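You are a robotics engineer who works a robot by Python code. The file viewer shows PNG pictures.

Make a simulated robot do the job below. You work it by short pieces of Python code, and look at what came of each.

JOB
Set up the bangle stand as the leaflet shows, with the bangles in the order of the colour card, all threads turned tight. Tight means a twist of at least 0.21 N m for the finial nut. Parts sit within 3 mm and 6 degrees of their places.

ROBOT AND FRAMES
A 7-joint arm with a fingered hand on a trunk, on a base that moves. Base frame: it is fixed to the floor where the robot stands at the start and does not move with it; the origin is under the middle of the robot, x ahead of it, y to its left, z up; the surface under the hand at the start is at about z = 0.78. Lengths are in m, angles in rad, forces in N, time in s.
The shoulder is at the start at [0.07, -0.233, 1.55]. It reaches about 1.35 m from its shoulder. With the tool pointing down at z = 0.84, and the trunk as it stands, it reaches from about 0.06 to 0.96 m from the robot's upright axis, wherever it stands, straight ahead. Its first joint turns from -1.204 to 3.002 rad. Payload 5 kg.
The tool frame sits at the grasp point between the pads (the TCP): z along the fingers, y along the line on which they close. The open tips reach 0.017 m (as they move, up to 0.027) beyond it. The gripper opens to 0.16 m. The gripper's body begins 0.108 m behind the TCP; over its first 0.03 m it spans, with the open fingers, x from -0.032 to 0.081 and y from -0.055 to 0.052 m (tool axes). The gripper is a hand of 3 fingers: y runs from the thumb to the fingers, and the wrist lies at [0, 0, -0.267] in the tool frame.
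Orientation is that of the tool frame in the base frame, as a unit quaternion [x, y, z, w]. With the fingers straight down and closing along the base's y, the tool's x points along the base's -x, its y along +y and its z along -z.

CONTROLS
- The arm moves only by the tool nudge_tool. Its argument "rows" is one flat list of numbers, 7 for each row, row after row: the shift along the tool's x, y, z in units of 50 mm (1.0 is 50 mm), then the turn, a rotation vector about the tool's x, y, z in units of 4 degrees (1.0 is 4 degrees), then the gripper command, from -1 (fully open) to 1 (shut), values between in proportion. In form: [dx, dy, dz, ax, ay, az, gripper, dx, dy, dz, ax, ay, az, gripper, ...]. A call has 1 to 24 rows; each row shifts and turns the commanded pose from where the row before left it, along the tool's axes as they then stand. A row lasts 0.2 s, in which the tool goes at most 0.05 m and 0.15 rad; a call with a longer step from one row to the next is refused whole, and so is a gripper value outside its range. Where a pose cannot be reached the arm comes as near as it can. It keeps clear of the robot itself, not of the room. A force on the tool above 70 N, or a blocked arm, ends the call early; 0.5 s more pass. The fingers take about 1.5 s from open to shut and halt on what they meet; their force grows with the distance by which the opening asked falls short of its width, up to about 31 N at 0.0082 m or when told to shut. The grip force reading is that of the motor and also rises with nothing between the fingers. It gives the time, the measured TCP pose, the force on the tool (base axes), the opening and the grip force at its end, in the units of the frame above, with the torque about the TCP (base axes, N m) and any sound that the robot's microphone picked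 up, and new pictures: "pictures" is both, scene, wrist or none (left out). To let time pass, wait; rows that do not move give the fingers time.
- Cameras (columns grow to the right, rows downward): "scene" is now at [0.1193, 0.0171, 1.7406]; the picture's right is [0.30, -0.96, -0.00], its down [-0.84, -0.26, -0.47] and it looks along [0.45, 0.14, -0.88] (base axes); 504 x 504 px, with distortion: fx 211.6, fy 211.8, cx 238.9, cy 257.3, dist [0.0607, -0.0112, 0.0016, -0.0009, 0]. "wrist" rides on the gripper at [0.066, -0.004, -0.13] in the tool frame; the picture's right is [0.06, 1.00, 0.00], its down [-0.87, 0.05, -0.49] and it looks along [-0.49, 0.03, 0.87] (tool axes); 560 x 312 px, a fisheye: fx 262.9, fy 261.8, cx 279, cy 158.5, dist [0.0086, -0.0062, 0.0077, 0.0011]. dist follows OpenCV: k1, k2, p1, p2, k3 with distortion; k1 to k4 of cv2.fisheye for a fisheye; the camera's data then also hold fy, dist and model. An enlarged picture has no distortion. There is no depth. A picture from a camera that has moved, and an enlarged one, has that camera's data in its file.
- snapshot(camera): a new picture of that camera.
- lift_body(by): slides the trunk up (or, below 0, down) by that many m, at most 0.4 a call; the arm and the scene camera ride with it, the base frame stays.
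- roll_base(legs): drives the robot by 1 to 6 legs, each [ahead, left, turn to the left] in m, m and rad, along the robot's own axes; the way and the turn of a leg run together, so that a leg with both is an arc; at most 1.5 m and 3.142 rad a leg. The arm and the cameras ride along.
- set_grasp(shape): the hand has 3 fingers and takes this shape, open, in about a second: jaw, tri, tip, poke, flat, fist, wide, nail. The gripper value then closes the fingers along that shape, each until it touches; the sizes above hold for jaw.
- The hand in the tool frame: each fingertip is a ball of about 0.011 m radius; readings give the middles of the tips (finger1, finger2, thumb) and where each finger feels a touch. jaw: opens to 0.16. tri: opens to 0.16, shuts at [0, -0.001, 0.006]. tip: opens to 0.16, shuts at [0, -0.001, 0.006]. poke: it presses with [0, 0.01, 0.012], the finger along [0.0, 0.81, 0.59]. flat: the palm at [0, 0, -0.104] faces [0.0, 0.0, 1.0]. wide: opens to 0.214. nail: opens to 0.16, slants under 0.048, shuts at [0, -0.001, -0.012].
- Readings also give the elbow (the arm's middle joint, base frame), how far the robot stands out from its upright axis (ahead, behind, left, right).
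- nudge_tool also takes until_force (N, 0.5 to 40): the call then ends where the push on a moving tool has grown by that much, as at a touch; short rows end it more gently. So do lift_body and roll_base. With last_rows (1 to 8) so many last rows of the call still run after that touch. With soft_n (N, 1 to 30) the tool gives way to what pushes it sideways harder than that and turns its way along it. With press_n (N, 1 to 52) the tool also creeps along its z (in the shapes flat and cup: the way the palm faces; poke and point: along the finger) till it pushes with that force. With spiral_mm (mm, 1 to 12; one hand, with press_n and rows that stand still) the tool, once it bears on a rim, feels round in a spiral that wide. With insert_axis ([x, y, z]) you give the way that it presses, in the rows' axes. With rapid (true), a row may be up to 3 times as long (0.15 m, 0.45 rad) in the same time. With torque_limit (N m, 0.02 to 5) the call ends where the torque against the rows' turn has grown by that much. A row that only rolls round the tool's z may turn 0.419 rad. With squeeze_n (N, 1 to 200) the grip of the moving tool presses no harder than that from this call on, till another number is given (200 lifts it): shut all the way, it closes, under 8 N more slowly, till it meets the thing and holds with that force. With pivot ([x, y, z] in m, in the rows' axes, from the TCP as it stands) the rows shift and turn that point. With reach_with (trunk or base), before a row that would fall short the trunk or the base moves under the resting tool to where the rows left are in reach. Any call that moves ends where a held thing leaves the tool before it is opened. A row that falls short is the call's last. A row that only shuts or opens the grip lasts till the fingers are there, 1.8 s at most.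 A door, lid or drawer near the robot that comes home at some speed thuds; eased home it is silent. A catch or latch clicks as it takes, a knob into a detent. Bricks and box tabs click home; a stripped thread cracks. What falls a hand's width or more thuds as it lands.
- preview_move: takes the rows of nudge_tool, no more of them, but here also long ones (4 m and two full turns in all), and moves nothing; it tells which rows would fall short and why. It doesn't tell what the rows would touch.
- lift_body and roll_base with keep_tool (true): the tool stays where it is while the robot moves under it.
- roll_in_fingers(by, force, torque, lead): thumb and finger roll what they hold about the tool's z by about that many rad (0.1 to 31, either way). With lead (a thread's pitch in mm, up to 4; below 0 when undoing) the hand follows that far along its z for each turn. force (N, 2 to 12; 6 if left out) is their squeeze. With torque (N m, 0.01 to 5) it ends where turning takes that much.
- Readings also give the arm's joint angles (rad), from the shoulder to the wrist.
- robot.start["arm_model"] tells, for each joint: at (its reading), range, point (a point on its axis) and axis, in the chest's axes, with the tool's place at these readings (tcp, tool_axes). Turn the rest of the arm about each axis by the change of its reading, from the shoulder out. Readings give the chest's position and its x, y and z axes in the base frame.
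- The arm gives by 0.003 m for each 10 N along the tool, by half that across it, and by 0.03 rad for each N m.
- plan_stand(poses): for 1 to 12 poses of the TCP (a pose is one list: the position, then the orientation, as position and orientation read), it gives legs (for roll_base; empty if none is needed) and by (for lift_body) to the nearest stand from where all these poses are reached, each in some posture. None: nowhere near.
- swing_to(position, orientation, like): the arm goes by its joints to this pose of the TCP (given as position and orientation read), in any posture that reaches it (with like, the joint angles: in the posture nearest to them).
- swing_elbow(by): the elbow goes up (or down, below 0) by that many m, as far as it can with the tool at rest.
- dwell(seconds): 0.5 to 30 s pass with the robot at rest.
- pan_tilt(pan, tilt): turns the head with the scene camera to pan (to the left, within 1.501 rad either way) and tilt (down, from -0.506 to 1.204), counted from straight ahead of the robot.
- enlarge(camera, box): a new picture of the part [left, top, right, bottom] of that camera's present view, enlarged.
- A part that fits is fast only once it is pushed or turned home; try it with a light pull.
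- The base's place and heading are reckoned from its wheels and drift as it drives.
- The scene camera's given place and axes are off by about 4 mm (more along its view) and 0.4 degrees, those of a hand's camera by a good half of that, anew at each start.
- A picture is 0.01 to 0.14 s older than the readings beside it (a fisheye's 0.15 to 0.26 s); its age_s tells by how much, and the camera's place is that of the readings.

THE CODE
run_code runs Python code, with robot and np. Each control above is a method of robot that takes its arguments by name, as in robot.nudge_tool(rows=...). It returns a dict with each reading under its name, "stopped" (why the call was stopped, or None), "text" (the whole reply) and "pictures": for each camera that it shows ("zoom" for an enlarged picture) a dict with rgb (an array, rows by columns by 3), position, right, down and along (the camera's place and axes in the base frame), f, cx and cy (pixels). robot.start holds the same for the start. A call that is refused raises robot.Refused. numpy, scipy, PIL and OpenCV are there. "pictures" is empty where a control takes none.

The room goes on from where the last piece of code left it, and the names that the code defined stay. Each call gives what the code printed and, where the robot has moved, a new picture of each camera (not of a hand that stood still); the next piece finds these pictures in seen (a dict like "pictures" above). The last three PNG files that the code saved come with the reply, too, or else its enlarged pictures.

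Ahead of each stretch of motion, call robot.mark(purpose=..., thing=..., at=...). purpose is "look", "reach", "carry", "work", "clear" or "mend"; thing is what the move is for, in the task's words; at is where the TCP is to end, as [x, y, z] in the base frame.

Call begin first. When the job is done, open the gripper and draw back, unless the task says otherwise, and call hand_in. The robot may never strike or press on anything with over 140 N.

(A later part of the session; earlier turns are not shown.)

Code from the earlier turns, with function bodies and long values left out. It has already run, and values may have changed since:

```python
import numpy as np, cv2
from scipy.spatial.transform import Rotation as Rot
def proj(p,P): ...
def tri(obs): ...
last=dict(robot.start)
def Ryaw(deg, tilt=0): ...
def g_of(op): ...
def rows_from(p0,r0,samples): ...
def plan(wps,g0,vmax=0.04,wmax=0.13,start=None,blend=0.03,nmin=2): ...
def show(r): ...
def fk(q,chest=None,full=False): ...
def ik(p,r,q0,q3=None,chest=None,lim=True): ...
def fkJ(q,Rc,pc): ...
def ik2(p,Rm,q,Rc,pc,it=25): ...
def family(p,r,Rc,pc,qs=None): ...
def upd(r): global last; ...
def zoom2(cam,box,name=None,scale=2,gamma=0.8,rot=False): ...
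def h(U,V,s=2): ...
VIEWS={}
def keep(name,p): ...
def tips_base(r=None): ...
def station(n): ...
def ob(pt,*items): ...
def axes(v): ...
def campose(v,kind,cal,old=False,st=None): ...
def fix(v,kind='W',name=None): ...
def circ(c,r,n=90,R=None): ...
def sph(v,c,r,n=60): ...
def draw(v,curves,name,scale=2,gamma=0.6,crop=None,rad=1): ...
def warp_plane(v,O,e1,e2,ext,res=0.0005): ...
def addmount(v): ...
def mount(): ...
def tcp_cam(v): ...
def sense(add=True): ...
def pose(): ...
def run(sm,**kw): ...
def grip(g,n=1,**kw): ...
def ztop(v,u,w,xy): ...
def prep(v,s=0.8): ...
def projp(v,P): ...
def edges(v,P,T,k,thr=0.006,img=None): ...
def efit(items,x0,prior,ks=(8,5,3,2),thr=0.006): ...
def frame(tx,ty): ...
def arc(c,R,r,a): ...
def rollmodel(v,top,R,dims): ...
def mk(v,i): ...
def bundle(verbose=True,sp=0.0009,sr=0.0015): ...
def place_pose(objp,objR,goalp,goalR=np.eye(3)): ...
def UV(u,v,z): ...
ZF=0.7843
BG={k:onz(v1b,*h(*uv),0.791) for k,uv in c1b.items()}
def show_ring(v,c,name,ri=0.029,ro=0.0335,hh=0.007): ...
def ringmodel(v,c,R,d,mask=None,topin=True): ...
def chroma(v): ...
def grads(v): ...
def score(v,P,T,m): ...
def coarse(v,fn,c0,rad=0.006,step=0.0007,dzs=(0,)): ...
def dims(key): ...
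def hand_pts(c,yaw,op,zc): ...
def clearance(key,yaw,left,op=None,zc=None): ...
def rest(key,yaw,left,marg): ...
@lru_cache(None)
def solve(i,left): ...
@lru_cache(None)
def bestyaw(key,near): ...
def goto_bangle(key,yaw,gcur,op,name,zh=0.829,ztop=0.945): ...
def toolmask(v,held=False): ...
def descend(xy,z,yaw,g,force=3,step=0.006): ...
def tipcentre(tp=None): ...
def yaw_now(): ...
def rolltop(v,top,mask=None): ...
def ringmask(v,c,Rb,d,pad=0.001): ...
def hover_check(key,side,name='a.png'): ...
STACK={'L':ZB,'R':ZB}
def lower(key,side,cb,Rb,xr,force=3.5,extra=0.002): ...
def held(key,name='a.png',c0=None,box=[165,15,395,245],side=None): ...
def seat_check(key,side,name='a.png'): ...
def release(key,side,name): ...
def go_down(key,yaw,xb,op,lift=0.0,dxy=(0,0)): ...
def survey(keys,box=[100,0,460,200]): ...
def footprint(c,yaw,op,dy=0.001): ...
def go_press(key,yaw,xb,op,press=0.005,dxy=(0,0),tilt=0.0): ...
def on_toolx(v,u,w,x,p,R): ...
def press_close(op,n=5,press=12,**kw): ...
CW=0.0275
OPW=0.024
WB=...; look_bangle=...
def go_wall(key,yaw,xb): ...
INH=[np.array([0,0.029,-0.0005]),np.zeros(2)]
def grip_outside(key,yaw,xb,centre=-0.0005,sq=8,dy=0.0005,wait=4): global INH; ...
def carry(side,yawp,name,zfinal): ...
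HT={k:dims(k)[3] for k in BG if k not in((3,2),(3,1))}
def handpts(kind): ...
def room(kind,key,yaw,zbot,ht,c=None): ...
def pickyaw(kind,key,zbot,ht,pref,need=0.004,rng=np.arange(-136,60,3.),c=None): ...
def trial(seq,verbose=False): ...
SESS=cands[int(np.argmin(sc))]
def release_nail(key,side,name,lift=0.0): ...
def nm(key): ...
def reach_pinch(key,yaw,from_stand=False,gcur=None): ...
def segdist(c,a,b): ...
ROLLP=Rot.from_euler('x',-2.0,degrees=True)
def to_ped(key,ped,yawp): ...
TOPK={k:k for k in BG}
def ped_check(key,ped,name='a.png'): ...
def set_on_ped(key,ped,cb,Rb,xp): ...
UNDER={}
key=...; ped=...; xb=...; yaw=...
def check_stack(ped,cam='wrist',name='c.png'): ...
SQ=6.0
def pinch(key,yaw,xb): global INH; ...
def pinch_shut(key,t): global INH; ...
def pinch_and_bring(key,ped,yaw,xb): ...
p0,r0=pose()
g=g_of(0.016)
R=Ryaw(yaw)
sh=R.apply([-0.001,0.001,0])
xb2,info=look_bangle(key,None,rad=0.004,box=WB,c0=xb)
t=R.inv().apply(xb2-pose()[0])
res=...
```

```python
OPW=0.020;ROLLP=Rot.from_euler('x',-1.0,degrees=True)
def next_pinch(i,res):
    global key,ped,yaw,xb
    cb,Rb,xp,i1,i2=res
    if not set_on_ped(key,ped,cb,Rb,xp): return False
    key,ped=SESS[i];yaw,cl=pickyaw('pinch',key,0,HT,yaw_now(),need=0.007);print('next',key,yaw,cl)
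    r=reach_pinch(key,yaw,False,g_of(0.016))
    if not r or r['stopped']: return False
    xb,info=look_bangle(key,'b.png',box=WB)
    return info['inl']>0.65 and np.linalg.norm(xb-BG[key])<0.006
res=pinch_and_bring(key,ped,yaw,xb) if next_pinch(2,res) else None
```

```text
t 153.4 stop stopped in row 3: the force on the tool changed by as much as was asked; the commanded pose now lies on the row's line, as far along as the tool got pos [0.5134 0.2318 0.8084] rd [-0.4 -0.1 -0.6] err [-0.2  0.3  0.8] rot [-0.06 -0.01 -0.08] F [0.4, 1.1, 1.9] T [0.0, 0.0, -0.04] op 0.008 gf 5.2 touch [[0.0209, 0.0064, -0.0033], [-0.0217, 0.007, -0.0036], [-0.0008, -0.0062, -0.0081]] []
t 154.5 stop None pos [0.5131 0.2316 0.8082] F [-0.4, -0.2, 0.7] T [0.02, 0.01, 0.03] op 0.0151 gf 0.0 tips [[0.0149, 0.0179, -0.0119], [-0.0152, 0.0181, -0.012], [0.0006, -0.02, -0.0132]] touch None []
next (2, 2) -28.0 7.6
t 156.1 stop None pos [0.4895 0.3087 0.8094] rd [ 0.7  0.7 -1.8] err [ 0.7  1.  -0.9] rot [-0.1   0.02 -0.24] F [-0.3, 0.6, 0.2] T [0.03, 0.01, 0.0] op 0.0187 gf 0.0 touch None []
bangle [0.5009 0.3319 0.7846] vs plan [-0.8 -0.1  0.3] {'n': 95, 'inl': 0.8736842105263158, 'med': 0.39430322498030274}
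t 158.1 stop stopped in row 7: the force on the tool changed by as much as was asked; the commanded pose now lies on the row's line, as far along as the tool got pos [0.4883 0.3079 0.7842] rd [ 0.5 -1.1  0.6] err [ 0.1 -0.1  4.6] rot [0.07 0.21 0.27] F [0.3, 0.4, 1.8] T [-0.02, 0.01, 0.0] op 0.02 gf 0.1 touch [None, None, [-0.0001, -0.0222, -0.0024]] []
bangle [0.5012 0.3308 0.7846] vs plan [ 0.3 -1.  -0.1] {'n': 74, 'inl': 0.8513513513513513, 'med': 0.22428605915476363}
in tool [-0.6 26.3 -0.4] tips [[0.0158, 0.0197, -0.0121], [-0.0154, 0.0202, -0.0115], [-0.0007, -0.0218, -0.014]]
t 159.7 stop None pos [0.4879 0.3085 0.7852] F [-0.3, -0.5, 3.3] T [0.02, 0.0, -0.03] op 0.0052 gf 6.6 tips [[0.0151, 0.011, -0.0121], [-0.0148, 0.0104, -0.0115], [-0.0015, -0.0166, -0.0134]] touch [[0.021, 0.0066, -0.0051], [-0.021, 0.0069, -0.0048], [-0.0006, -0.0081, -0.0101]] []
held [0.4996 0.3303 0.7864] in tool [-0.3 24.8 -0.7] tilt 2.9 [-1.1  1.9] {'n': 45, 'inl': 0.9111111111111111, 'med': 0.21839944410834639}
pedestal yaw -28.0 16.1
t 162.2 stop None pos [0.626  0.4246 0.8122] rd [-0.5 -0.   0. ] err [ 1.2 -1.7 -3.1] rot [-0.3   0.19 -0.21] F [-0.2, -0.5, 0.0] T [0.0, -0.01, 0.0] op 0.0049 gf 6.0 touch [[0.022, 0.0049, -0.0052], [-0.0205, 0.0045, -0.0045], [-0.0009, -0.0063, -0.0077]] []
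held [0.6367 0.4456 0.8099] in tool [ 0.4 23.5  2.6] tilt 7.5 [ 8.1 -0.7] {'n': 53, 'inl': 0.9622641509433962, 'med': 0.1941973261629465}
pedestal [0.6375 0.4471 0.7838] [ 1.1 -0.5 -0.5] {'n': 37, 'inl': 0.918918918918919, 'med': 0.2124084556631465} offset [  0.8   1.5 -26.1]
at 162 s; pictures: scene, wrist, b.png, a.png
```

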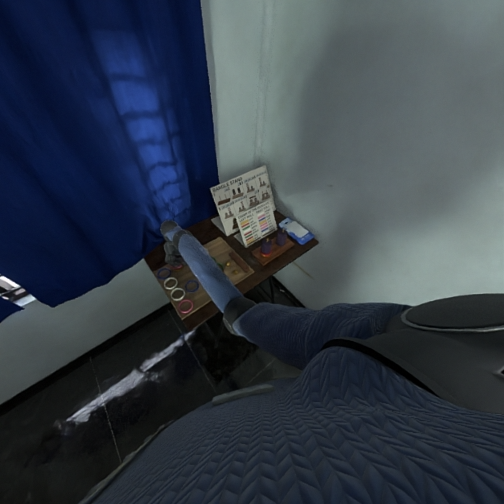

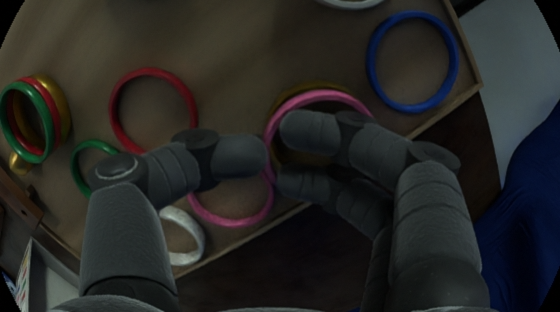

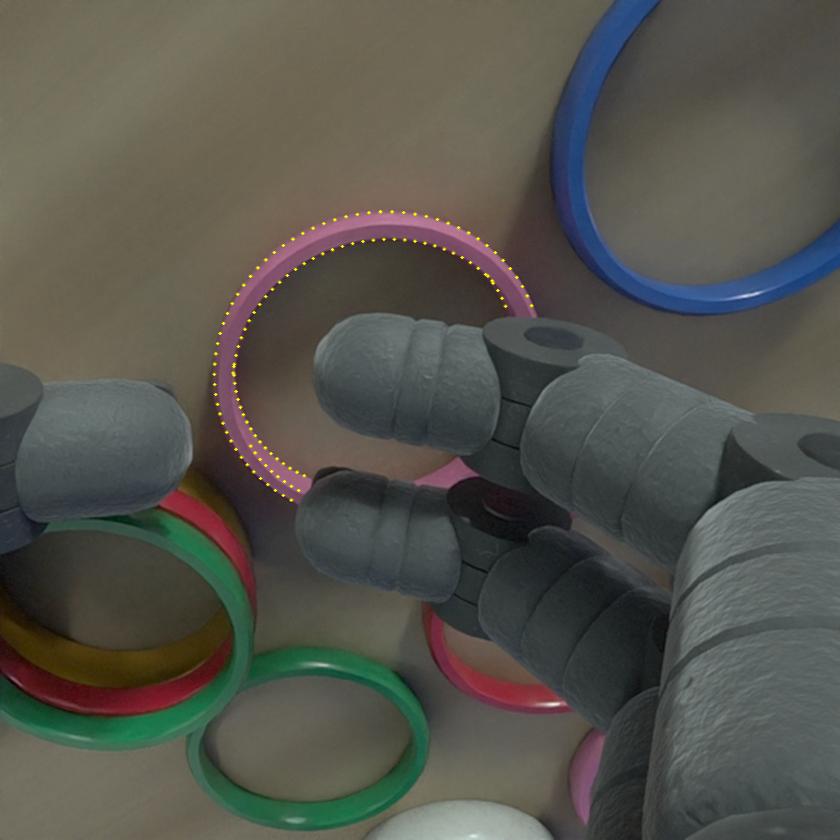

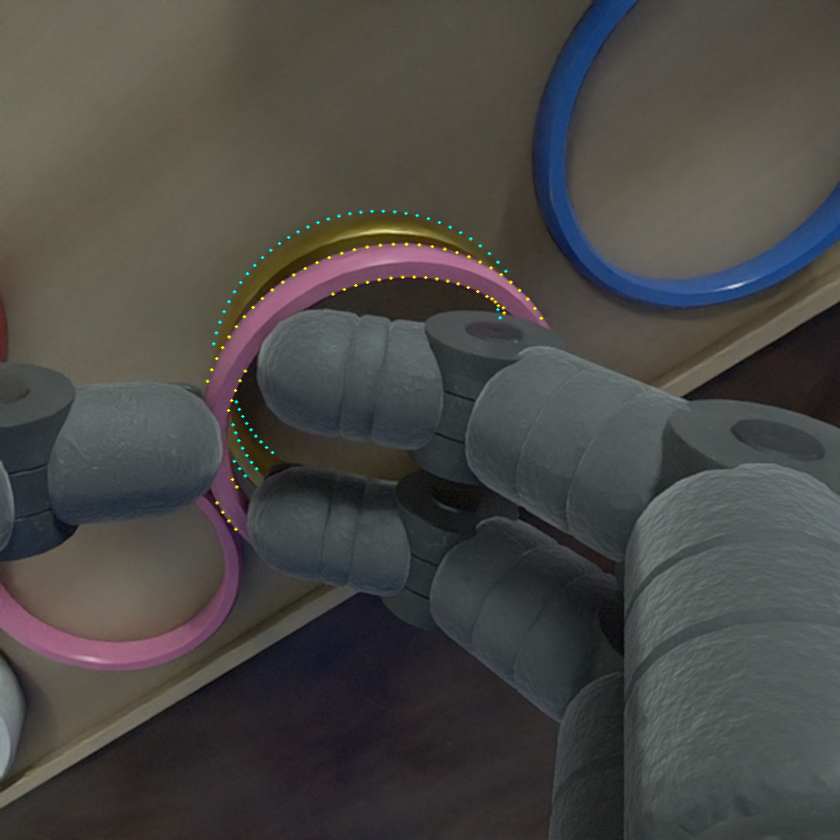

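```python
res=pinch_and_bring(key,ped,yaw,xb) if next_pinch(3,res) else None
```

```text
t 163.2 stop None pos [0.6247 0.4268 0.8011] rd [-0.1 -0.3 -0.1] err [-2.   0.6  3.1] rot [ 0.11 -0.24 -0.  ] F [0.8, 0.2, 0.5] T [0.03, 0.0, 0.01] op 0.004 gf 6.2 touch [[0.0218, 0.0048, -0.0036], [-0.0223, 0.0043, -0.0041], [-0.0003, -0.008, -0.0089]] []
t 164.4 stop None pos [0.6247 0.4268 0.8009] F [0.0, 0.1, -0.8] T [0.02, 0.01, -0.04] op 0.0145 gf 0.0 tips [[0.0151, 0.0192, -0.0109], [-0.0152, 0.018, -0.0113], [0.0004, -0.0205, -0.013]] touch None []
next (1, 2) -61.0 10.0
t 166.3 stop None pos [0.557  0.3381 0.8106] rd [-1.5 -0.4  0.3] err [ 2.2 -0.2  0.3] rot [ 0.44 -0.18 -0.27] F [0.5, -0.1, -1.0] T [-0.04, -0.01, -0.04] op 0.0185 gf 0.0 touch None []
bangle [0.5784 0.3499 0.7826] vs plan [-0.5 -1.7 -1.7] {'n': 89, 'inl': 0.9101123595505618, 'med': 0.2015958462427742}
t 168.2 stop stopped in row 7: the force on the tool changed by as much as was asked; the commanded pose now lies on the row's line, as far along as the tool got pos [0.5538 0.3365 0.7852] rd [-0.1 -1.  -0.8] err [-1.  -0.3  7.5] rot [-0.29  0.41  0.23] F [-0.4, 0.4, 1.1] T [-0.01, 0.03, 0.03] op 0.0202 gf 0.0 touch [None, None, [0.0001, -0.0228, -0.0008]] []
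bangle [0.5791 0.3517 0.7865] vs plan [0.7 1.8 3.8] {'n': 74, 'inl': 0.9459459459459459, 'med': 0.12416754361060592}
in tool [ 1.  29.4 -1.3] tips [[0.0145, 0.0211, -0.0103], [-0.0148, 0.0213, -0.0122], [0.0, -0.022, -0.0127]]
t 169.3 stop None pos [0.5517 0.3374 0.7845] F [-0.5, -0.4, 3.7] T [-0.02, -0.03, -0.03] op 0.0051 gf 6.1 tips [[0.0157, 0.0107, -0.0106], [-0.0142, 0.0099, -0.0108], [0.0004, -0.0179, -0.0131]] touch [[0.0203, 0.0091, -0.0047], [-0.0204, 0.0066, -0.0049], [-0.0002, -0.0105, -0.0072]] []
held [0.5734 0.3489 0.784 ] in tool [-0.5 24.5  0.7] tilt 1.8 [-0.9  0.9] {'n': 45, 'inl': 0.9111111111111111, 'med': 0.3080926951766059}
pedestal yaw -61.0 8.0
t 171.5 stop None pos [0.655  0.2818 0.8147] rd [ 1.1 -1.  -1.1] err [ 1.3 -0.5 -0.6] rot [ 0.3   0.11 -0.16] F [-0.1, 0.0, -0.5] T [0.0, -0.01, 0.0] op 0.0044 gf 5.5 touch [[0.0223, 0.006, -0.0051], [-0.0217, 0.0062, -0.006], [-0.0006, -0.0072, -0.0087]] []
held [0.6766 0.2939 0.8125] in tool [ 0.1 24.8  2.6] tilt 3.6 [ 4.3 -1.3] {'n': 51, 'inl': 0.8431372549019608, 'med': 0.19832151100226078}
pedestal [0.675  0.2924 0.7805] [-0.2 -1.1 -3.8] {'n': 63, 'inl': 0.9682539682539683, 'med': 0.41856879389025825} offset [ -1.7  -1.4 -32.1]
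at 171 s; pictures: scene, wrist, b.png, a.png
```

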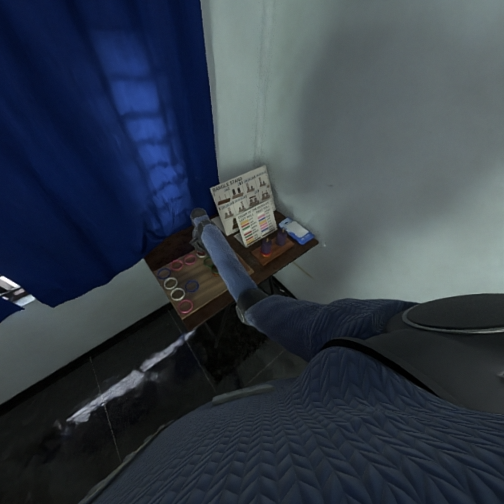

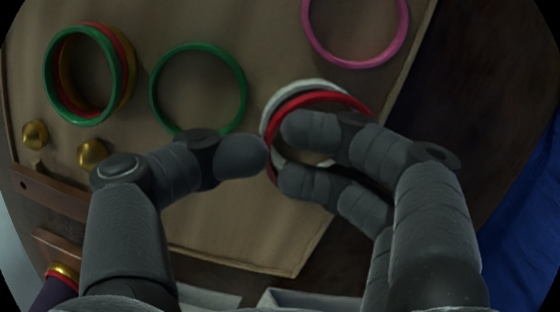

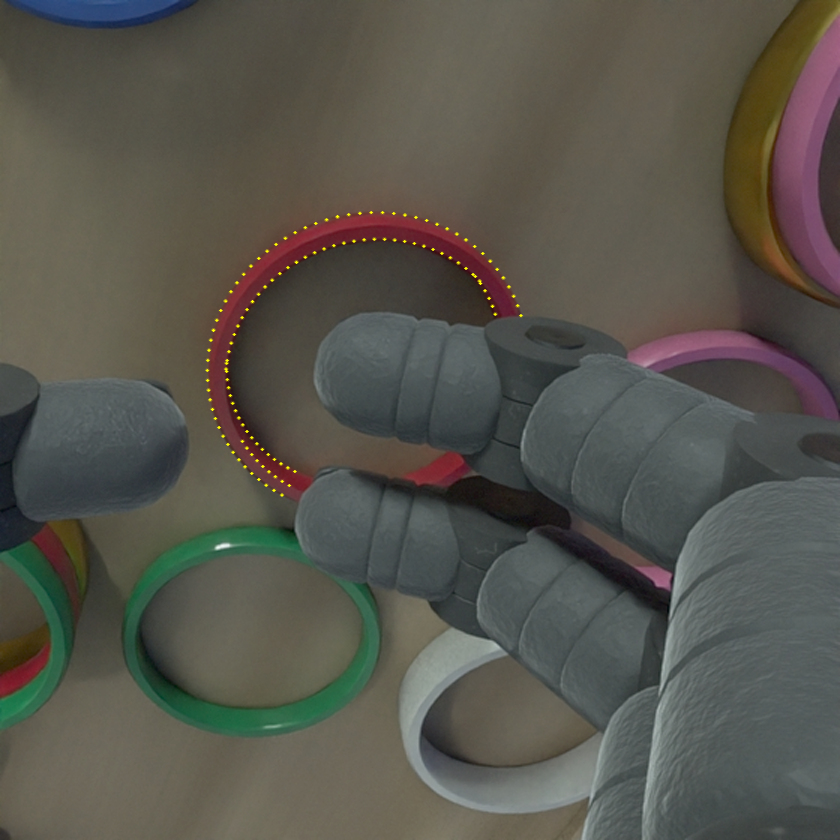

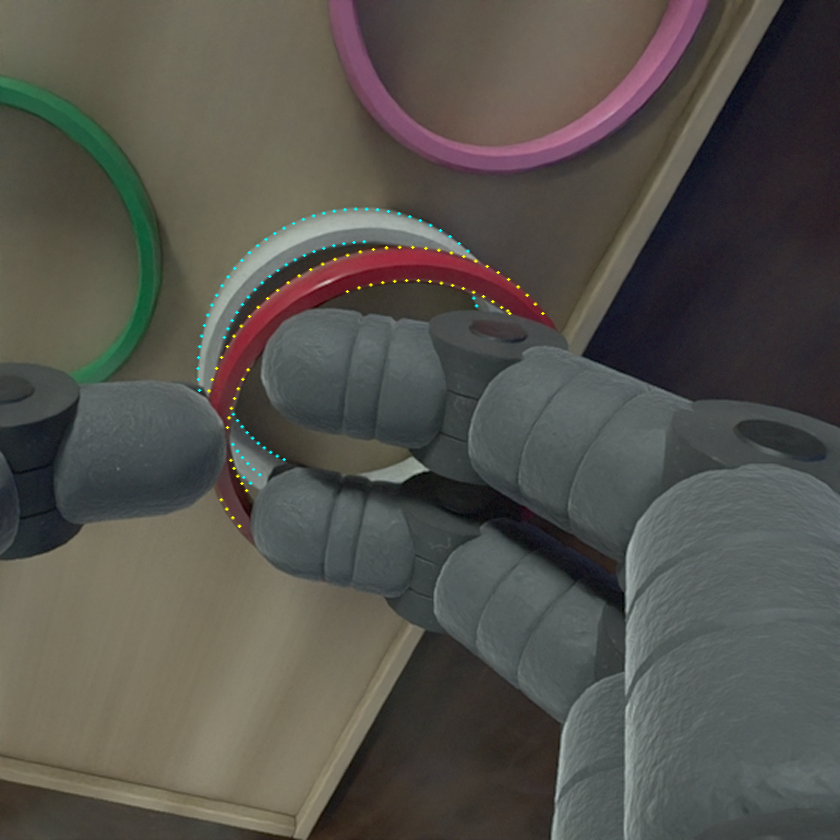

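```python
def clipz(res,ped):
    cb,Rb,xp,i1,i2=res;o=fix(VIEWS['tmp'],'W')['position'];z0=ZF+HT[ped];z=z0+np.clip(xp[2]-z0,-0.0015,0.0015)
    return cb,Rb,o+(xp-o)*(z-o[2])/(xp[2]-o[2]),i1,i2
res=pinch_and_bring(key,ped,yaw,xb) if next_pinch(4,clipz(res,ped)) else None
```

```text
t 173.1 stop stopped in row 3: the force on the tool changed by as much as was asked; the commanded pose now lies on the row's line, as far along as the tool got pos [0.6532 0.2791 0.7986] rd [0.4 0.9 1. ] err [ 0.7 -1.9  0.2] rot [-0.1  -0.18 -0.1 ] F [-0.3, 0.8, 0.0] T [-0.01, 0.0, 0.0] op 0.0044 gf 6.2 touch [[0.0221, 0.0055, -0.0036], [-0.0221, 0.0053, -0.005], [0.0004, -0.0073, -0.0096]] []
t 174.2 stop None pos [0.6532 0.2792 0.7987] F [0.1, -1.0, 0.7] T [0.0, 0.03, -0.02] op 0.0147 gf 0.0 tips [[0.0151, 0.0199, -0.0113], [-0.0149, 0.018, -0.0111], [0.0002, -0.0206, -0.0133]] touch None []
next (0, 2) -61.0 14.8
t 175.9 stop None pos [0.6318 0.3557 0.8094] rd [-0.5  1.5  0.5] err [-0.5 -1.9 -0.9] rot [-0.01 -0.11  0.23] F [-0.2, 0.3, 0.0] T [0.03, -0.01, -0.02] op 0.0183 gf 0.0 touch None []
bangle [0.6557 0.3685 0.7835] vs plan [-0.5 -2.5 -0.8] {'n': 91, 'inl': 0.9230769230769231, 'med': 0.3931806604164257}
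t 177.9 stop stopped in row 7: the force on the tool changed by as much as was asked; the commanded pose now lies on the row's line, as far along as the tool got pos [0.6309 0.3577 0.7838] rd [0.8 1.8 0.6] err [-1.2  2.3  5.3] rot [-0.21  0.29  0.27] F [0.1, -0.1, 0.0] T [-0.03, 0.02, -0.01] op 0.0189 gf 0.0 touch [None, None, [-0.0003, -0.0219, -0.0011]] []
bangle [0.655 0.37  0.784] vs plan [-0.7  1.6  0.5] {'n': 80, 'inl': 0.9, 'med': 0.20775997490056614}
in tool [-0.9 27.1 -0.2] tips [[0.0147, 0.0208, -0.012], [-0.016, 0.0205, -0.0107], [-0.0004, -0.0219, -0.0131]]
t 179.3 stop None pos [0.6307 0.3576 0.7835] F [0.3, -0.5, 2.8] T [0.02, -0.01, -0.01] op 0.0055 gf 6.1 tips [[0.0148, 0.0129, -0.0118], [-0.0153, 0.0121, -0.0109], [0.0, -0.0158, -0.013]] touch [[0.0223, 0.0068, -0.0047], [-0.0204, 0.0061, -0.0035], [-0.0004, -0.007, -0.0092]] []
held [0.6532 0.3699 0.784 ] in tool [-0.2 25.6 -0.2] tilt 1.0 [-0.2 -0.3] {'n': 54, 'inl': 0.9629629629629629, 'med': 0.14633903629204872}
pedestal yaw -61.0 31.4
t 181.2 stop None pos [0.6169 0.4383 0.8226] rd [-0.7  0.2  1.6] err [ 1.8  2.2 -0.7] rot [ 0.14 -0.19 -0.24] F [-0.7, -1.2, -0.4] T [-0.03, 0.0, -0.03] op 0.0046 gf 4.5 touch [[0.0212, 0.0064, -0.0046], [-0.0215, 0.0064, -0.0055], [0.0008, -0.0057, -0.0088]] []
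held [0.6384 0.4505 0.8179] in tool [ 0.4 24.7  5.2] tilt 7.3 [ 8.4 -1.7] {'n': 62, 'inl': 0.9354838709677419, 'med': 0.2045519764478444}
pedestal [0.6369 0.4499 0.798 ] [ 0.5  2.2 -1.3] {'n': 50, 'inl': 0.96, 'med': 0.20059975198372412} offset [ -1.5  -0.7 -19.9]
at 181 s; pictures: scene, wrist, b.png, a.png
```

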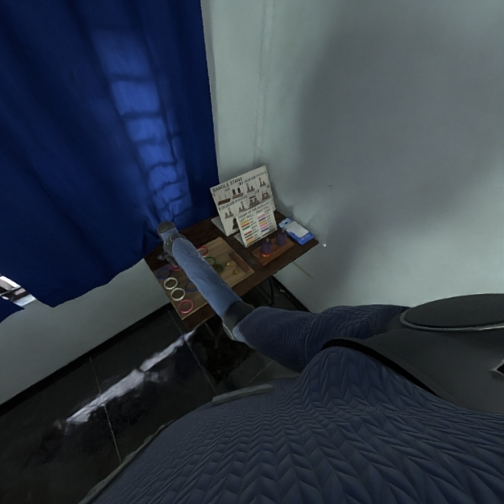

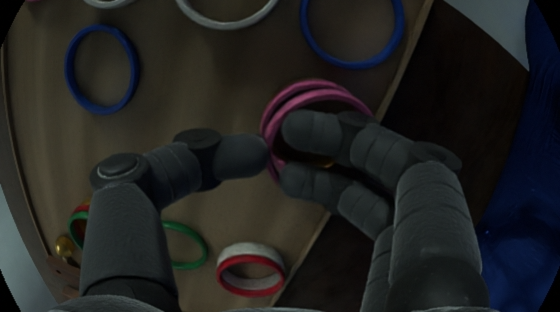

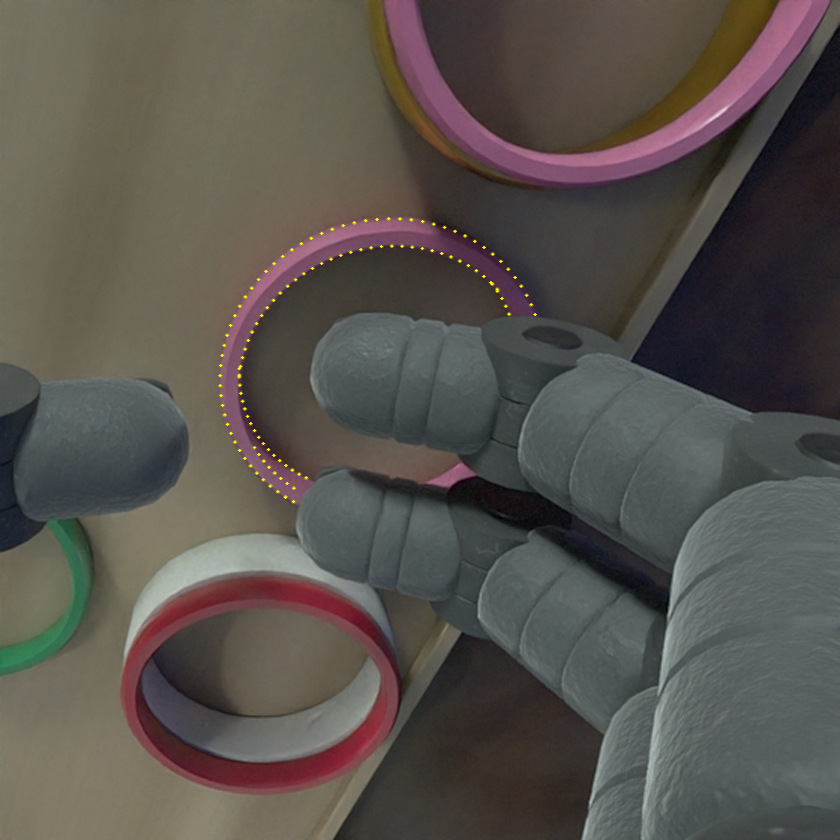

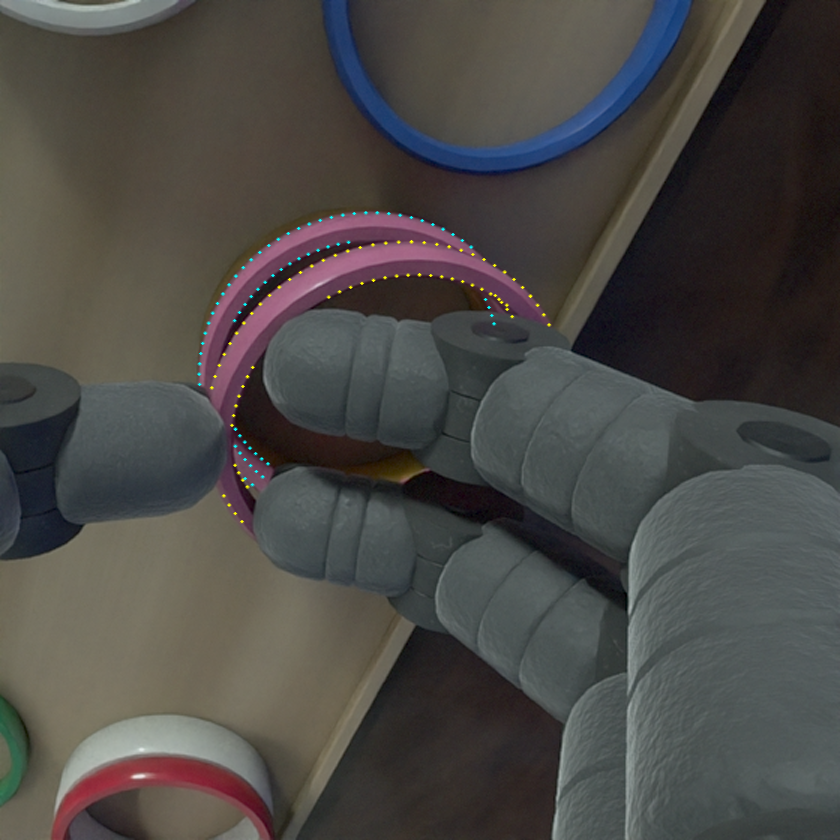

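```python
res=pinch_and_bring(key,ped,yaw,xb) if next_pinch(5,clipz(res,ped)) else None
```

```text
t 182.2 stop None pos [0.6139 0.4365 0.8077] rd [ 0.6 -0.   1.5] err [-1.5 -1.1  0.1] rot [0.05 0.08 0.03] F [0.5, 0.3, 1.0] T [0.01, -0.01, 0.0] op 0.0049 gf 4.6 touch [[0.0221, 0.0062, -0.0029], [-0.0207, 0.0047, -0.0031], [0.0006, -0.0068, -0.0082]] []
t 183.2 stop None pos [0.6138 0.4363 0.8077] F [-0.2, 0.2, -0.1] T [-0.01, -0.03, 0.03] op 0.0149 gf 0.0 tips [[0.0148, 0.0188, -0.0122], [-0.0147, 0.0189, -0.011], [0.0004, -0.02, -0.0131]] touch None []
next (0, 0) -34.0 8.1
t 185.1 stop None pos [0.6009 0.5044 0.8104] rd [ 0.6 -0.7  1.2] err [-1.5  2.   0.1] rot [-0.25  0.02 -0.15] F [-0.1, 0.1, 0.6] T [-0.01, 0.05, 0.02] op 0.019 gf 0.1 touch None []
bangle [0.6167 0.5244 0.783 ] vs plan [-1.1 -0.8 -1.3] {'n': 95, 'inl': 0.9263157894736842, 'med': 0.3006191806829136}
t 187.2 stop stopped in row 7: the force on the tool changed by as much as was asked; the commanded pose now lies on the row's line, as far along as the tool got pos [0.6037 0.4993 0.7844] rd [-0.7  0.   0.3] err [ 2.2 -2.8  6.4] rot [ 0.06 -0.04  0.19] F [-0.3, 0.2, 1.4] T [0.01, 0.02, 0.02] op 0.0192 gf 0.1 touch None []
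bangle [0.6176 0.5235 0.7843] vs plan [ 0.9 -1.   1.3] {'n': 74, 'inl': 0.9459459459459459, 'med': 0.18020478744814084}
in tool [ 2.  27.8  0.1] tips [[0.0144, 0.0198, -0.012], [-0.0147, 0.0212, -0.0118], [-0.0003, -0.0217, -0.0147]]
t 188.6 stop None pos [0.6025 0.4992 0.7849] F [0.3, -0.7, 2.3] T [0.01, 0.02, 0.01] op 0.0058 gf 5.9 tips [[0.0151, 0.0135, -0.0121], [-0.0155, 0.0118, -0.0124], [-0.0003, -0.0155, -0.0137]] touch [[0.0226, 0.0068, -0.0046], [-0.0215, 0.0057, -0.0047], [0.0001, -0.007, -0.0084]] []
held [0.6166 0.52   0.7841] in tool [-0.1 25.1  1.3] tilt 1.4 [ 2.4 -0.7] {'n': 56, 'inl': 0.9107142857142857, 'med': 0.1781921106699755}
pedestal yaw -34.0 39.1
t 190.4 stop None pos [0.6221 0.4271 0.8291] rd [0.5 0.2 0.5] err [-0.7 -0.5 -2.2] rot [ 0.09 -0.06  0.23] F [0.3, 0.6, -0.2] T [0.05, 0.0, -0.03] op 0.0051 gf 3.5 touch [[0.0227, 0.0059, -0.0037], [-0.0206, 0.0061, -0.0063], [0.0015, -0.0054, -0.0078]] []
held [0.636  0.4479 0.8263] in tool [ 0.1 25.   3.3] tilt 4.6 [ 5.7 -0.4] {'n': 54, 'inl': 0.9814814814814815, 'med': 0.1898194333260339}
pedestal [0.6363 0.4484 0.8079] [-0.2  0.8  0.6] {'n': 17, 'inl': 0.8823529411764706, 'med': 0.3932934663929255} offset [  0.3   0.5 -18.4]
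at 190 s; pictures: scene, wrist, b.png, a.png
```

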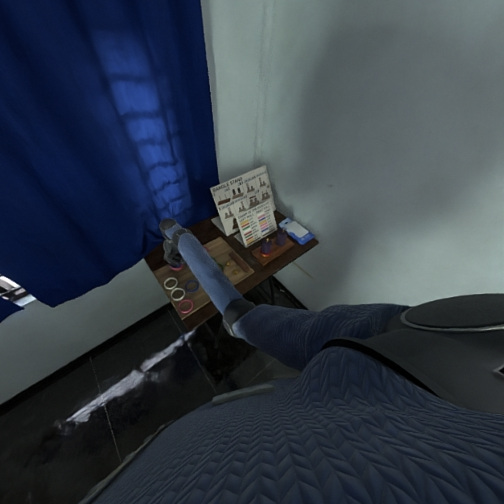

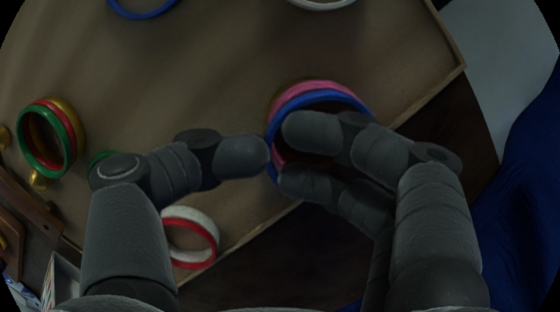

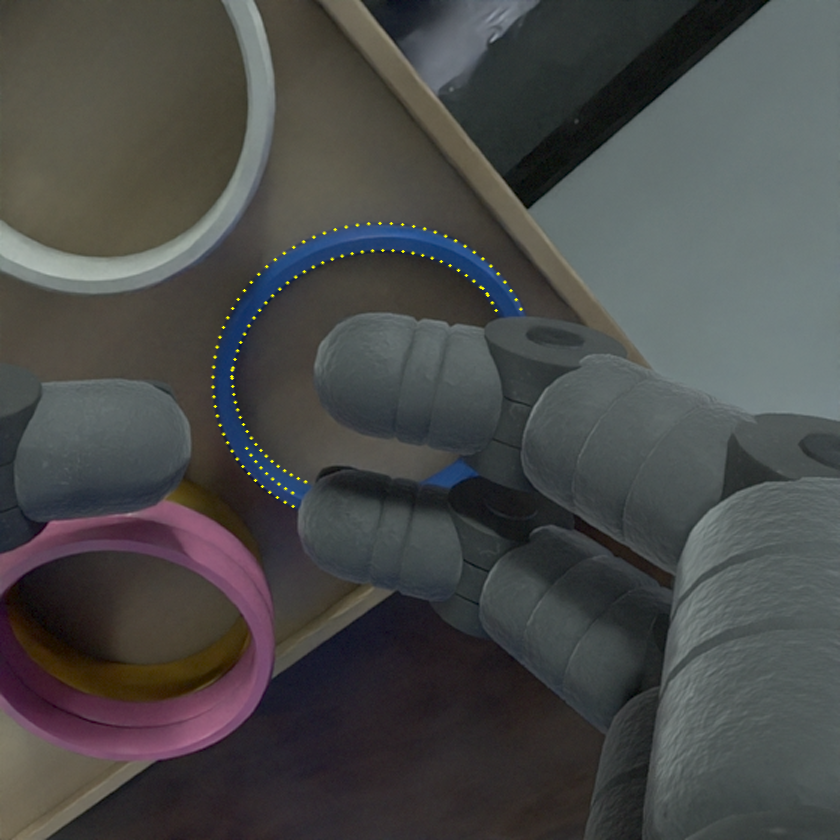

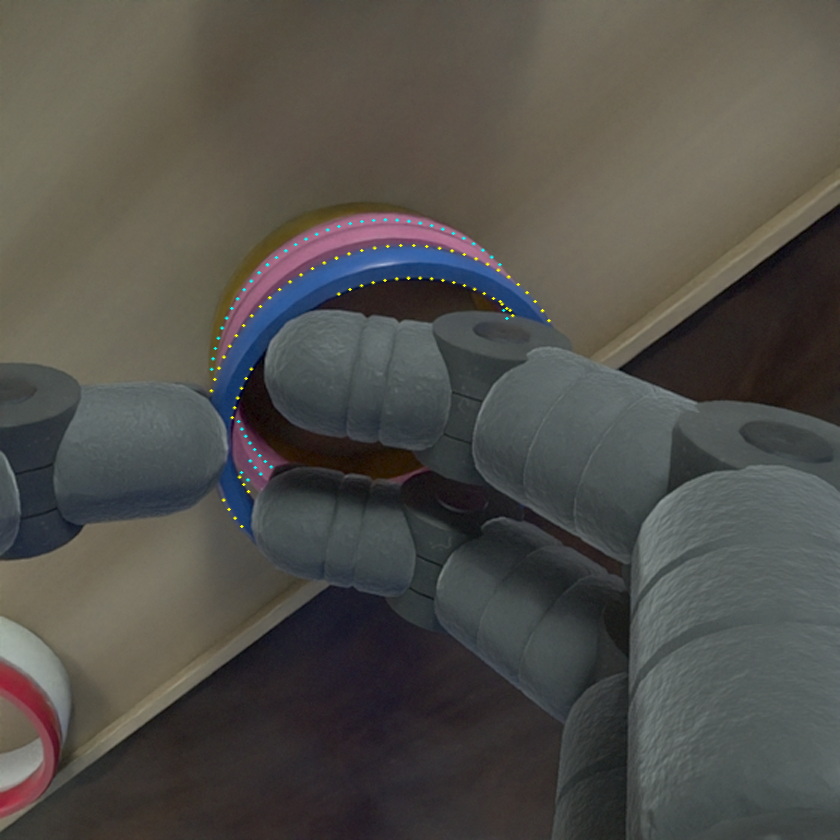

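```python
res=pinch_and_bring(key,ped,yaw,xb) if next_pinch(6,clipz(res,ped)) else None
```

```text
t 191.4 stop None pos [0.6232 0.4276 0.8174] rd [-0.8  0.7  0.3] err [0.8 0.  0.6] rot [ 0.01 -0.   -0.08] F [-0.2, 0.2, 0.9] T [0.01, -0.03, -0.01] op 0.0048 gf 4.2 touch [[0.022, 0.0047, -0.0031], [-0.0214, 0.0048, -0.003], [-0.0001, -0.0069, -0.0065]] []
t 192.5 stop None pos [0.6232 0.4277 0.8173] F [-0.1, 0.6, 0.3] T [0.0, -0.02, -0.01] op 0.0154 gf 0.2 tips [[0.015, 0.0186, -0.0122], [-0.0145, 0.0182, -0.0116], [-0.0001, -0.0202, -0.0131]] touch None []
next (1, 3) -19.0 8.3
t 194.8 stop None pos [0.5891 0.2483 0.8104] rd [-0.2 -0.4  0. ] err [ 0.1 -0.4  0.1] rot [-0.26  0.16 -0.04] F [0.0, -0.7, -0.1] T [-0.02, -0.01, -0.03] op 0.0183 gf 0.1 touch None []
bangle [0.598  0.2736 0.7854] vs plan [ 0.  -1.1  1.1] {'n': 90, 'inl': 0.9333333333333333, 'med': 0.2272855400954102}
t 196.8 stop stopped in row 7: the force on the tool changed by as much as was asked; the commanded pose now lies on the row's line, as far along as the tool got pos [0.5889 0.2482 0.7845] rd [0.2 0.8 0.6] err [-0.3  0.1  4.1] rot [ 0.24 -0.05 -0.16] F [0.8, 0.2, -0.2] T [-0.01, 0.03, -0.01] op 0.0195 gf 0.0 touch None []
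bangle [0.5982 0.274  0.785 ] vs plan [ 0.2  0.3 -0.4] {'n': 83, 'inl': 0.9397590361445783, 'med': 0.16781186361740766}
in tool [-0.4 27.4 -0.5] tips [[0.0151, 0.0198, -0.0121], [-0.0149, 0.0195, -0.0117], [-0.0006, -0.0219, -0.0132]]
t 198.5 stop None pos [0.5888 0.2492 0.7847] F [-0.7, -0.4, 3.6] T [0.01, -0.01, -0.01] op 0.0072 gf 6.4 tips [[0.0152, 0.0129, -0.0114], [-0.0147, 0.0132, -0.0124], [-0.0004, -0.0158, -0.0136]] touch [[0.0212, 0.0055, -0.003], [-0.0222, 0.0052, -0.0026], [-0.0021, -0.0082, -0.0088]] []
held [0.5969 0.2729 0.7846] in tool [ 0.1 25.   0.7] tilt 1.1 [ 2.4 -0. ] {'n': 54, 'inl': 0.9444444444444444, 'med': 0.19686424507041866}
pedestal yaw -19.0 31.8
t 200.6 stop None pos [0.6687 0.2709 0.8235] rd [-0.8 -0.  -0.7] err [1.4 0.4 0.2] rot [-0.15  0.03 -0.15] F [0.5, 0.2, 0.3] T [0.01, 0.0, 0.0] op 0.0065 gf 5.6 touch [[0.0212, 0.0063, -0.004], [-0.0212, 0.0068, -0.0026], [-0.0021, -0.0074, -0.0086]] []
held [0.677  0.2945 0.8191] in tool [-0.1 24.9  4.8] tilt 6.2 [ 6.8 -1.7] {'n': 58, 'inl': 0.896551724137931, 'med': 0.19646762532607526}
pedestal [0.675  0.2921 0.8019] [-0.2 -1.5  2.6] {'n': 57, 'inl': 0.9473684210526315, 'med': 0.3733422059688955} offset [ -2.   -2.4 -17.2]
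at 201 s; pictures: scene, wrist, b.png, a.png
```

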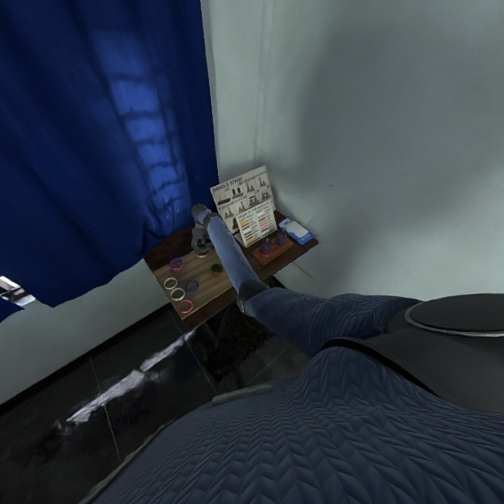

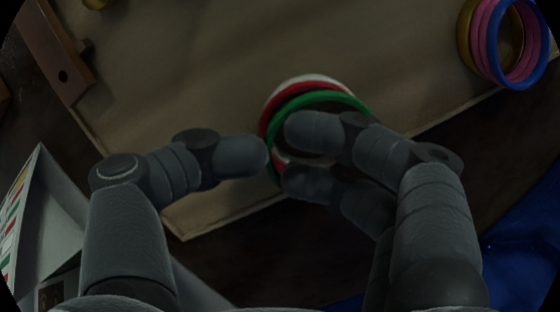

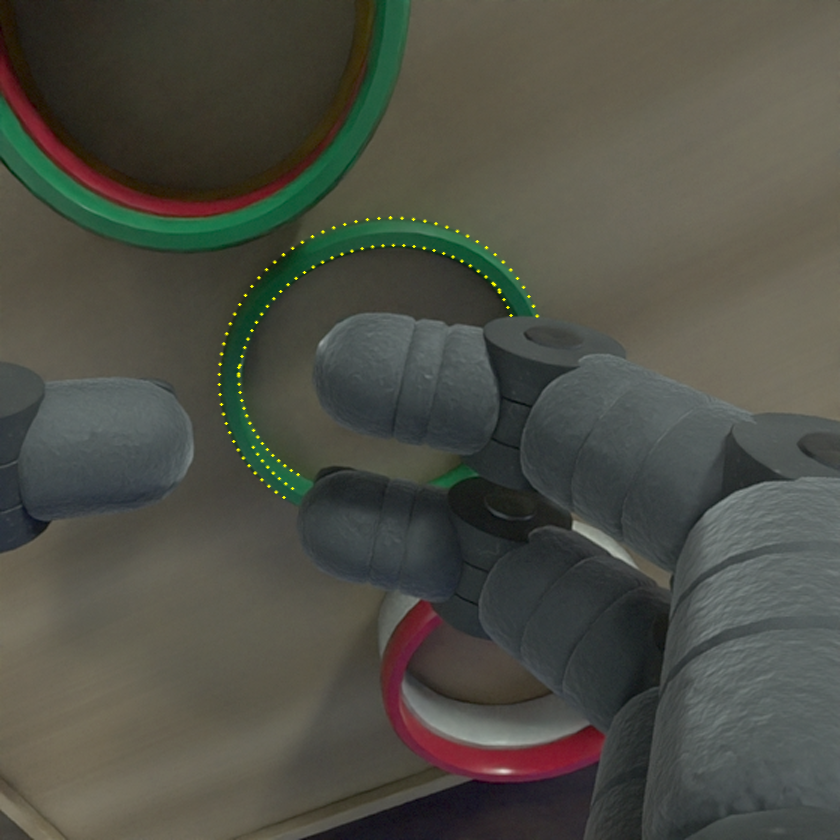

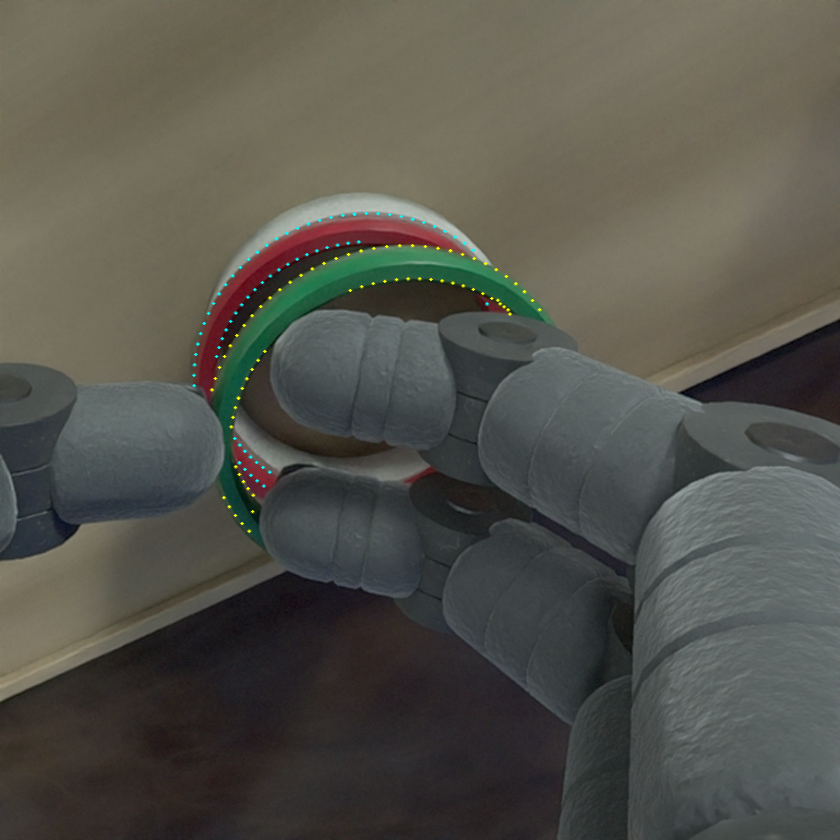

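```python
import inspect
print(HT, TOPK, UNDER, STACK)
print(pose())
```

```text
{(0, 1): np.float64(0.039), (0, 3): np.float64(0.023), (1, 0): np.float64(0.015), (2, 0): np.float64(0.015), (2, 1): np.float64(0.008), (2, 3): np.float64(0.031), (3, 0): np.float64(0.008)} {(0, 0): (0, 0), (0, 1): (0, 0), (0, 2): (0, 2), (0, 3): (1, 2), (1, 0): (1, 0), (1, 1): (1, 1), (1, 2): (1, 2), (1, 3): (1, 3), (2, 0): (2, 0), (2, 1): (2, 1), (2, 2): (2, 2), (2, 3): (1, 1), (3, 0): (3, 0), (3, 1): (3, 1), (3, 2): (3, 2), (3, 3): (3, 3)} {(3, 3): (2, 3), (1, 1): (2, 3), (2, 2): (0, 1), (1, 2): (0, 3), (0, 2): (0, 1), (0, 0): (0, 1)} {'L': np.float64(0.8250000000000001), 'R': 0.802}
(array([0.6687, 0.2709, 0.8235]), Rotation.from_matrix(array([[-0.9447,  0.3279,  0.0052],
                            [ 0.328 ,  0.9446,  0.0139],
                            [-0.0003,  0.0149, -0.9999]])))
at 201 s; pictures: none, as the robot has not moved
```

```python
cb,Rb,xp,_,_=clipz(res,ped);print(cb,xp,np.degrees(np.arccos(Rb[2,2])))
ok=set_on_ped(key,ped,cb,Rb,xp);print(ok,BG[key],HT)
print(last['fingertips'])
zoom2('wrist',WB,'a.png')
```

```text
[0.677  0.2945 0.8191] [0.6755 0.2921 0.8088] 6.157087097704616
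t 201.6 stop None pos [0.6661 0.2691 0.8097] rd [ 0.7 -0.2  1.5] err [-1.   0.5 -1. ] rot [0.06 0.03 0.03] F [0.0, 1.0, 0.0] T [0.0, -0.05, 0.01] op 0.0065 gf 6.0 touch [[0.0206, 0.0056, -0.002], [-0.0205, 0.0065, -0.0033], [-0.0018, -0.0077, -0.0084]] []
t 202.5 stop None pos [0.6661 0.2686 0.8092] F [0.0, -0.6, 0.4] T [0.01, 0.05, 0.0] op 0.0144 gf 0.0 tips [[0.0156, 0.0182, -0.0113], [-0.0149, 0.018, -0.0118], [0.0004, -0.02, -0.0122]] touch None []
True [0.6752 0.2936 0.8073] {(0, 1): np.float64(0.039), (0, 3): np.float64(0.031), (1, 0): np.float64(0.015), (2, 0): np.float64(0.015), (2, 1): np.float64(0.008), (2, 3): np.float64(0.031), (3, 0): np.float64(0.008)}
[[0.0156, 0.0182, -0.0113], [-0.0149, 0.018, -0.0118], [0.0004, -0.02, -0.0122]]
at 203 s; pictures: scene, wrist, a.png
```

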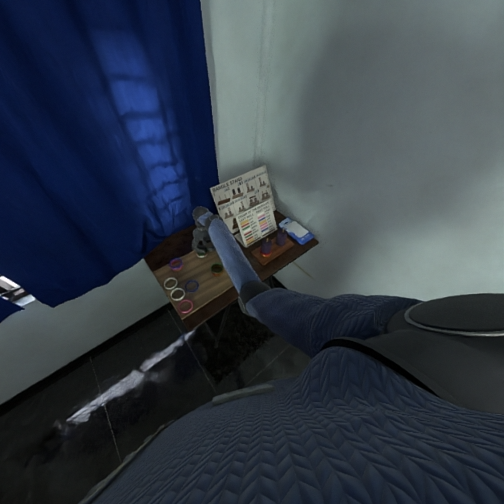

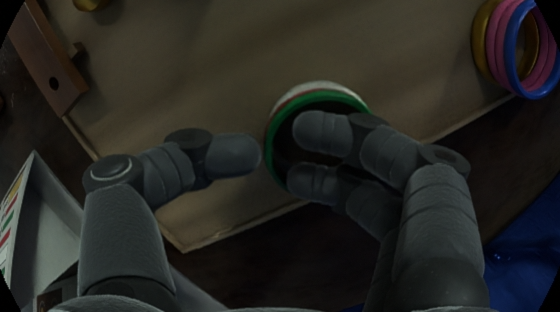

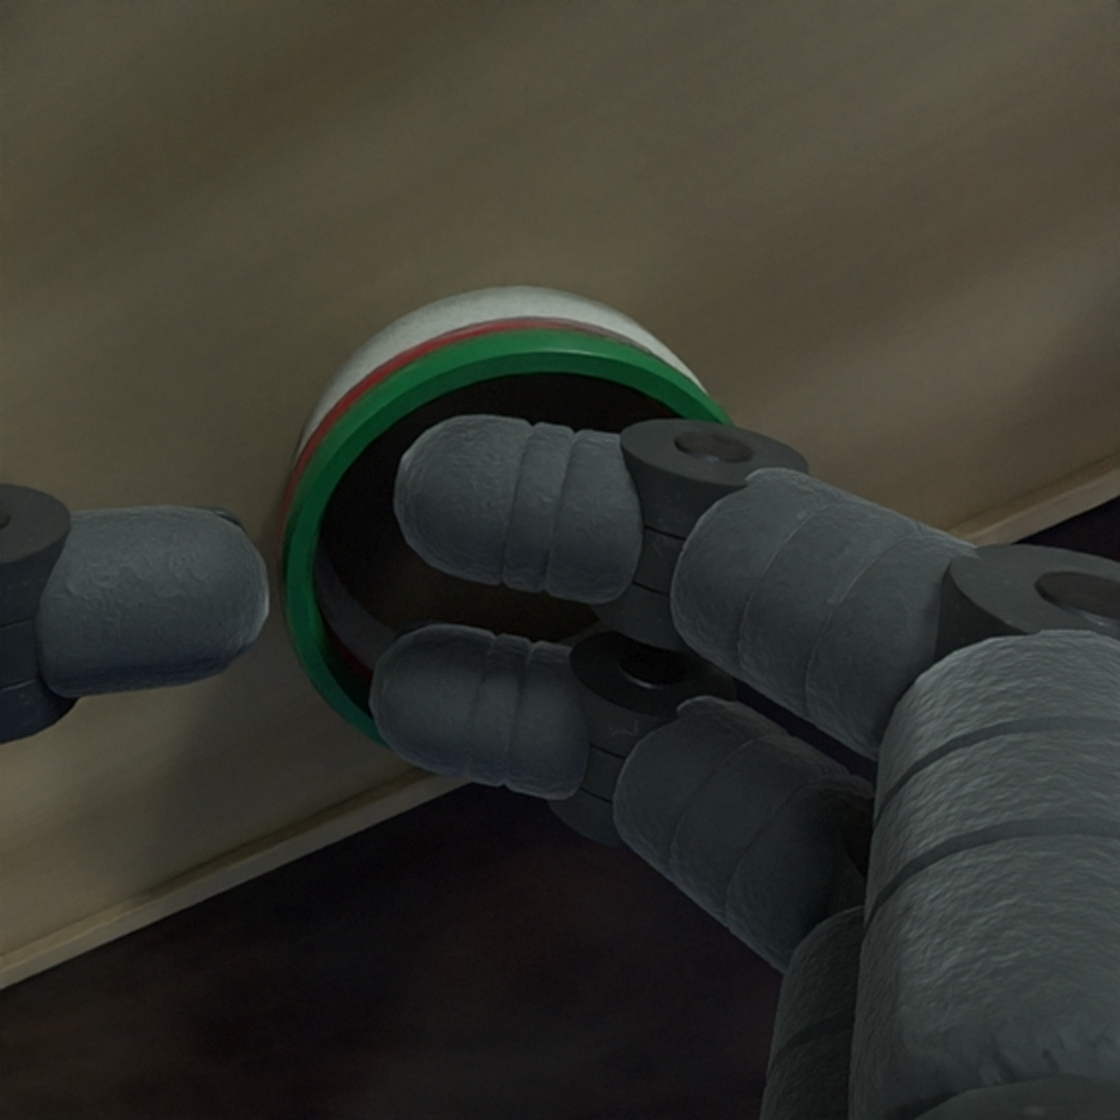

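```python
def rise_to_jaw(key,yaw):
    p0,r0=pose();R=Ryaw(yaw);top=BG[key][2]+dims(key)[3];g=g_of(0.016)
    tgt=np.r_[BG[key][:2],top+0.032]-R.apply([0,0.0005,0])
    robot.mark(purpose='reach',thing=nm(key),at=[float(tgt[0]),float(tgt[1]),float(top+0.0055)])
    sm=[(p0+[0,0,0.005],r0,g),(p0+[0,0,0.013],r0,g)]
    sm+=plan([(tgt,R,g)],g,vmax=0.02,wmax=0.13,start=(p0+[0,0,0.013],r0),nmin=3)
    sm[2]=(sm[2][0]+[0,0,0.004],sm[2][1],g)
    r=run(sm)
    r=upd(robot.set_grasp(shape='jaw'));sense();print(r['opening'],last['fingertips'],pose()[0])
yaw=-35
rise_to_jaw(key,yaw)
xb,info=look_bangle(key,'a.png')
```

```text
t 204.1 stop None pos [0.6729 0.2904 0.8475] rd [ 0.6  2.  -0.5] err [-2.  -2.8  0.2] rot [0.22 0.13 0.13] F [0.1, -0.2, 0.1] T [-0.02, 0.01, 0.0] op 0.0141 gf 0.1 touch None []
0.1584 [[0.0153, 0.0858, 0.0073], [-0.0156, 0.0863, 0.0075], [-0.0002, -0.0905, 0.0062]] [0.6727 0.2908 0.8473]
bangle [0.6738 0.2913 0.8077] vs plan [-1.4 -2.3  0.4] {'n': 167, 'inl': 0.9101796407185628, 'med': 0.3389654338033313}
at 205 s; pictures: scene, wrist, a.png
```

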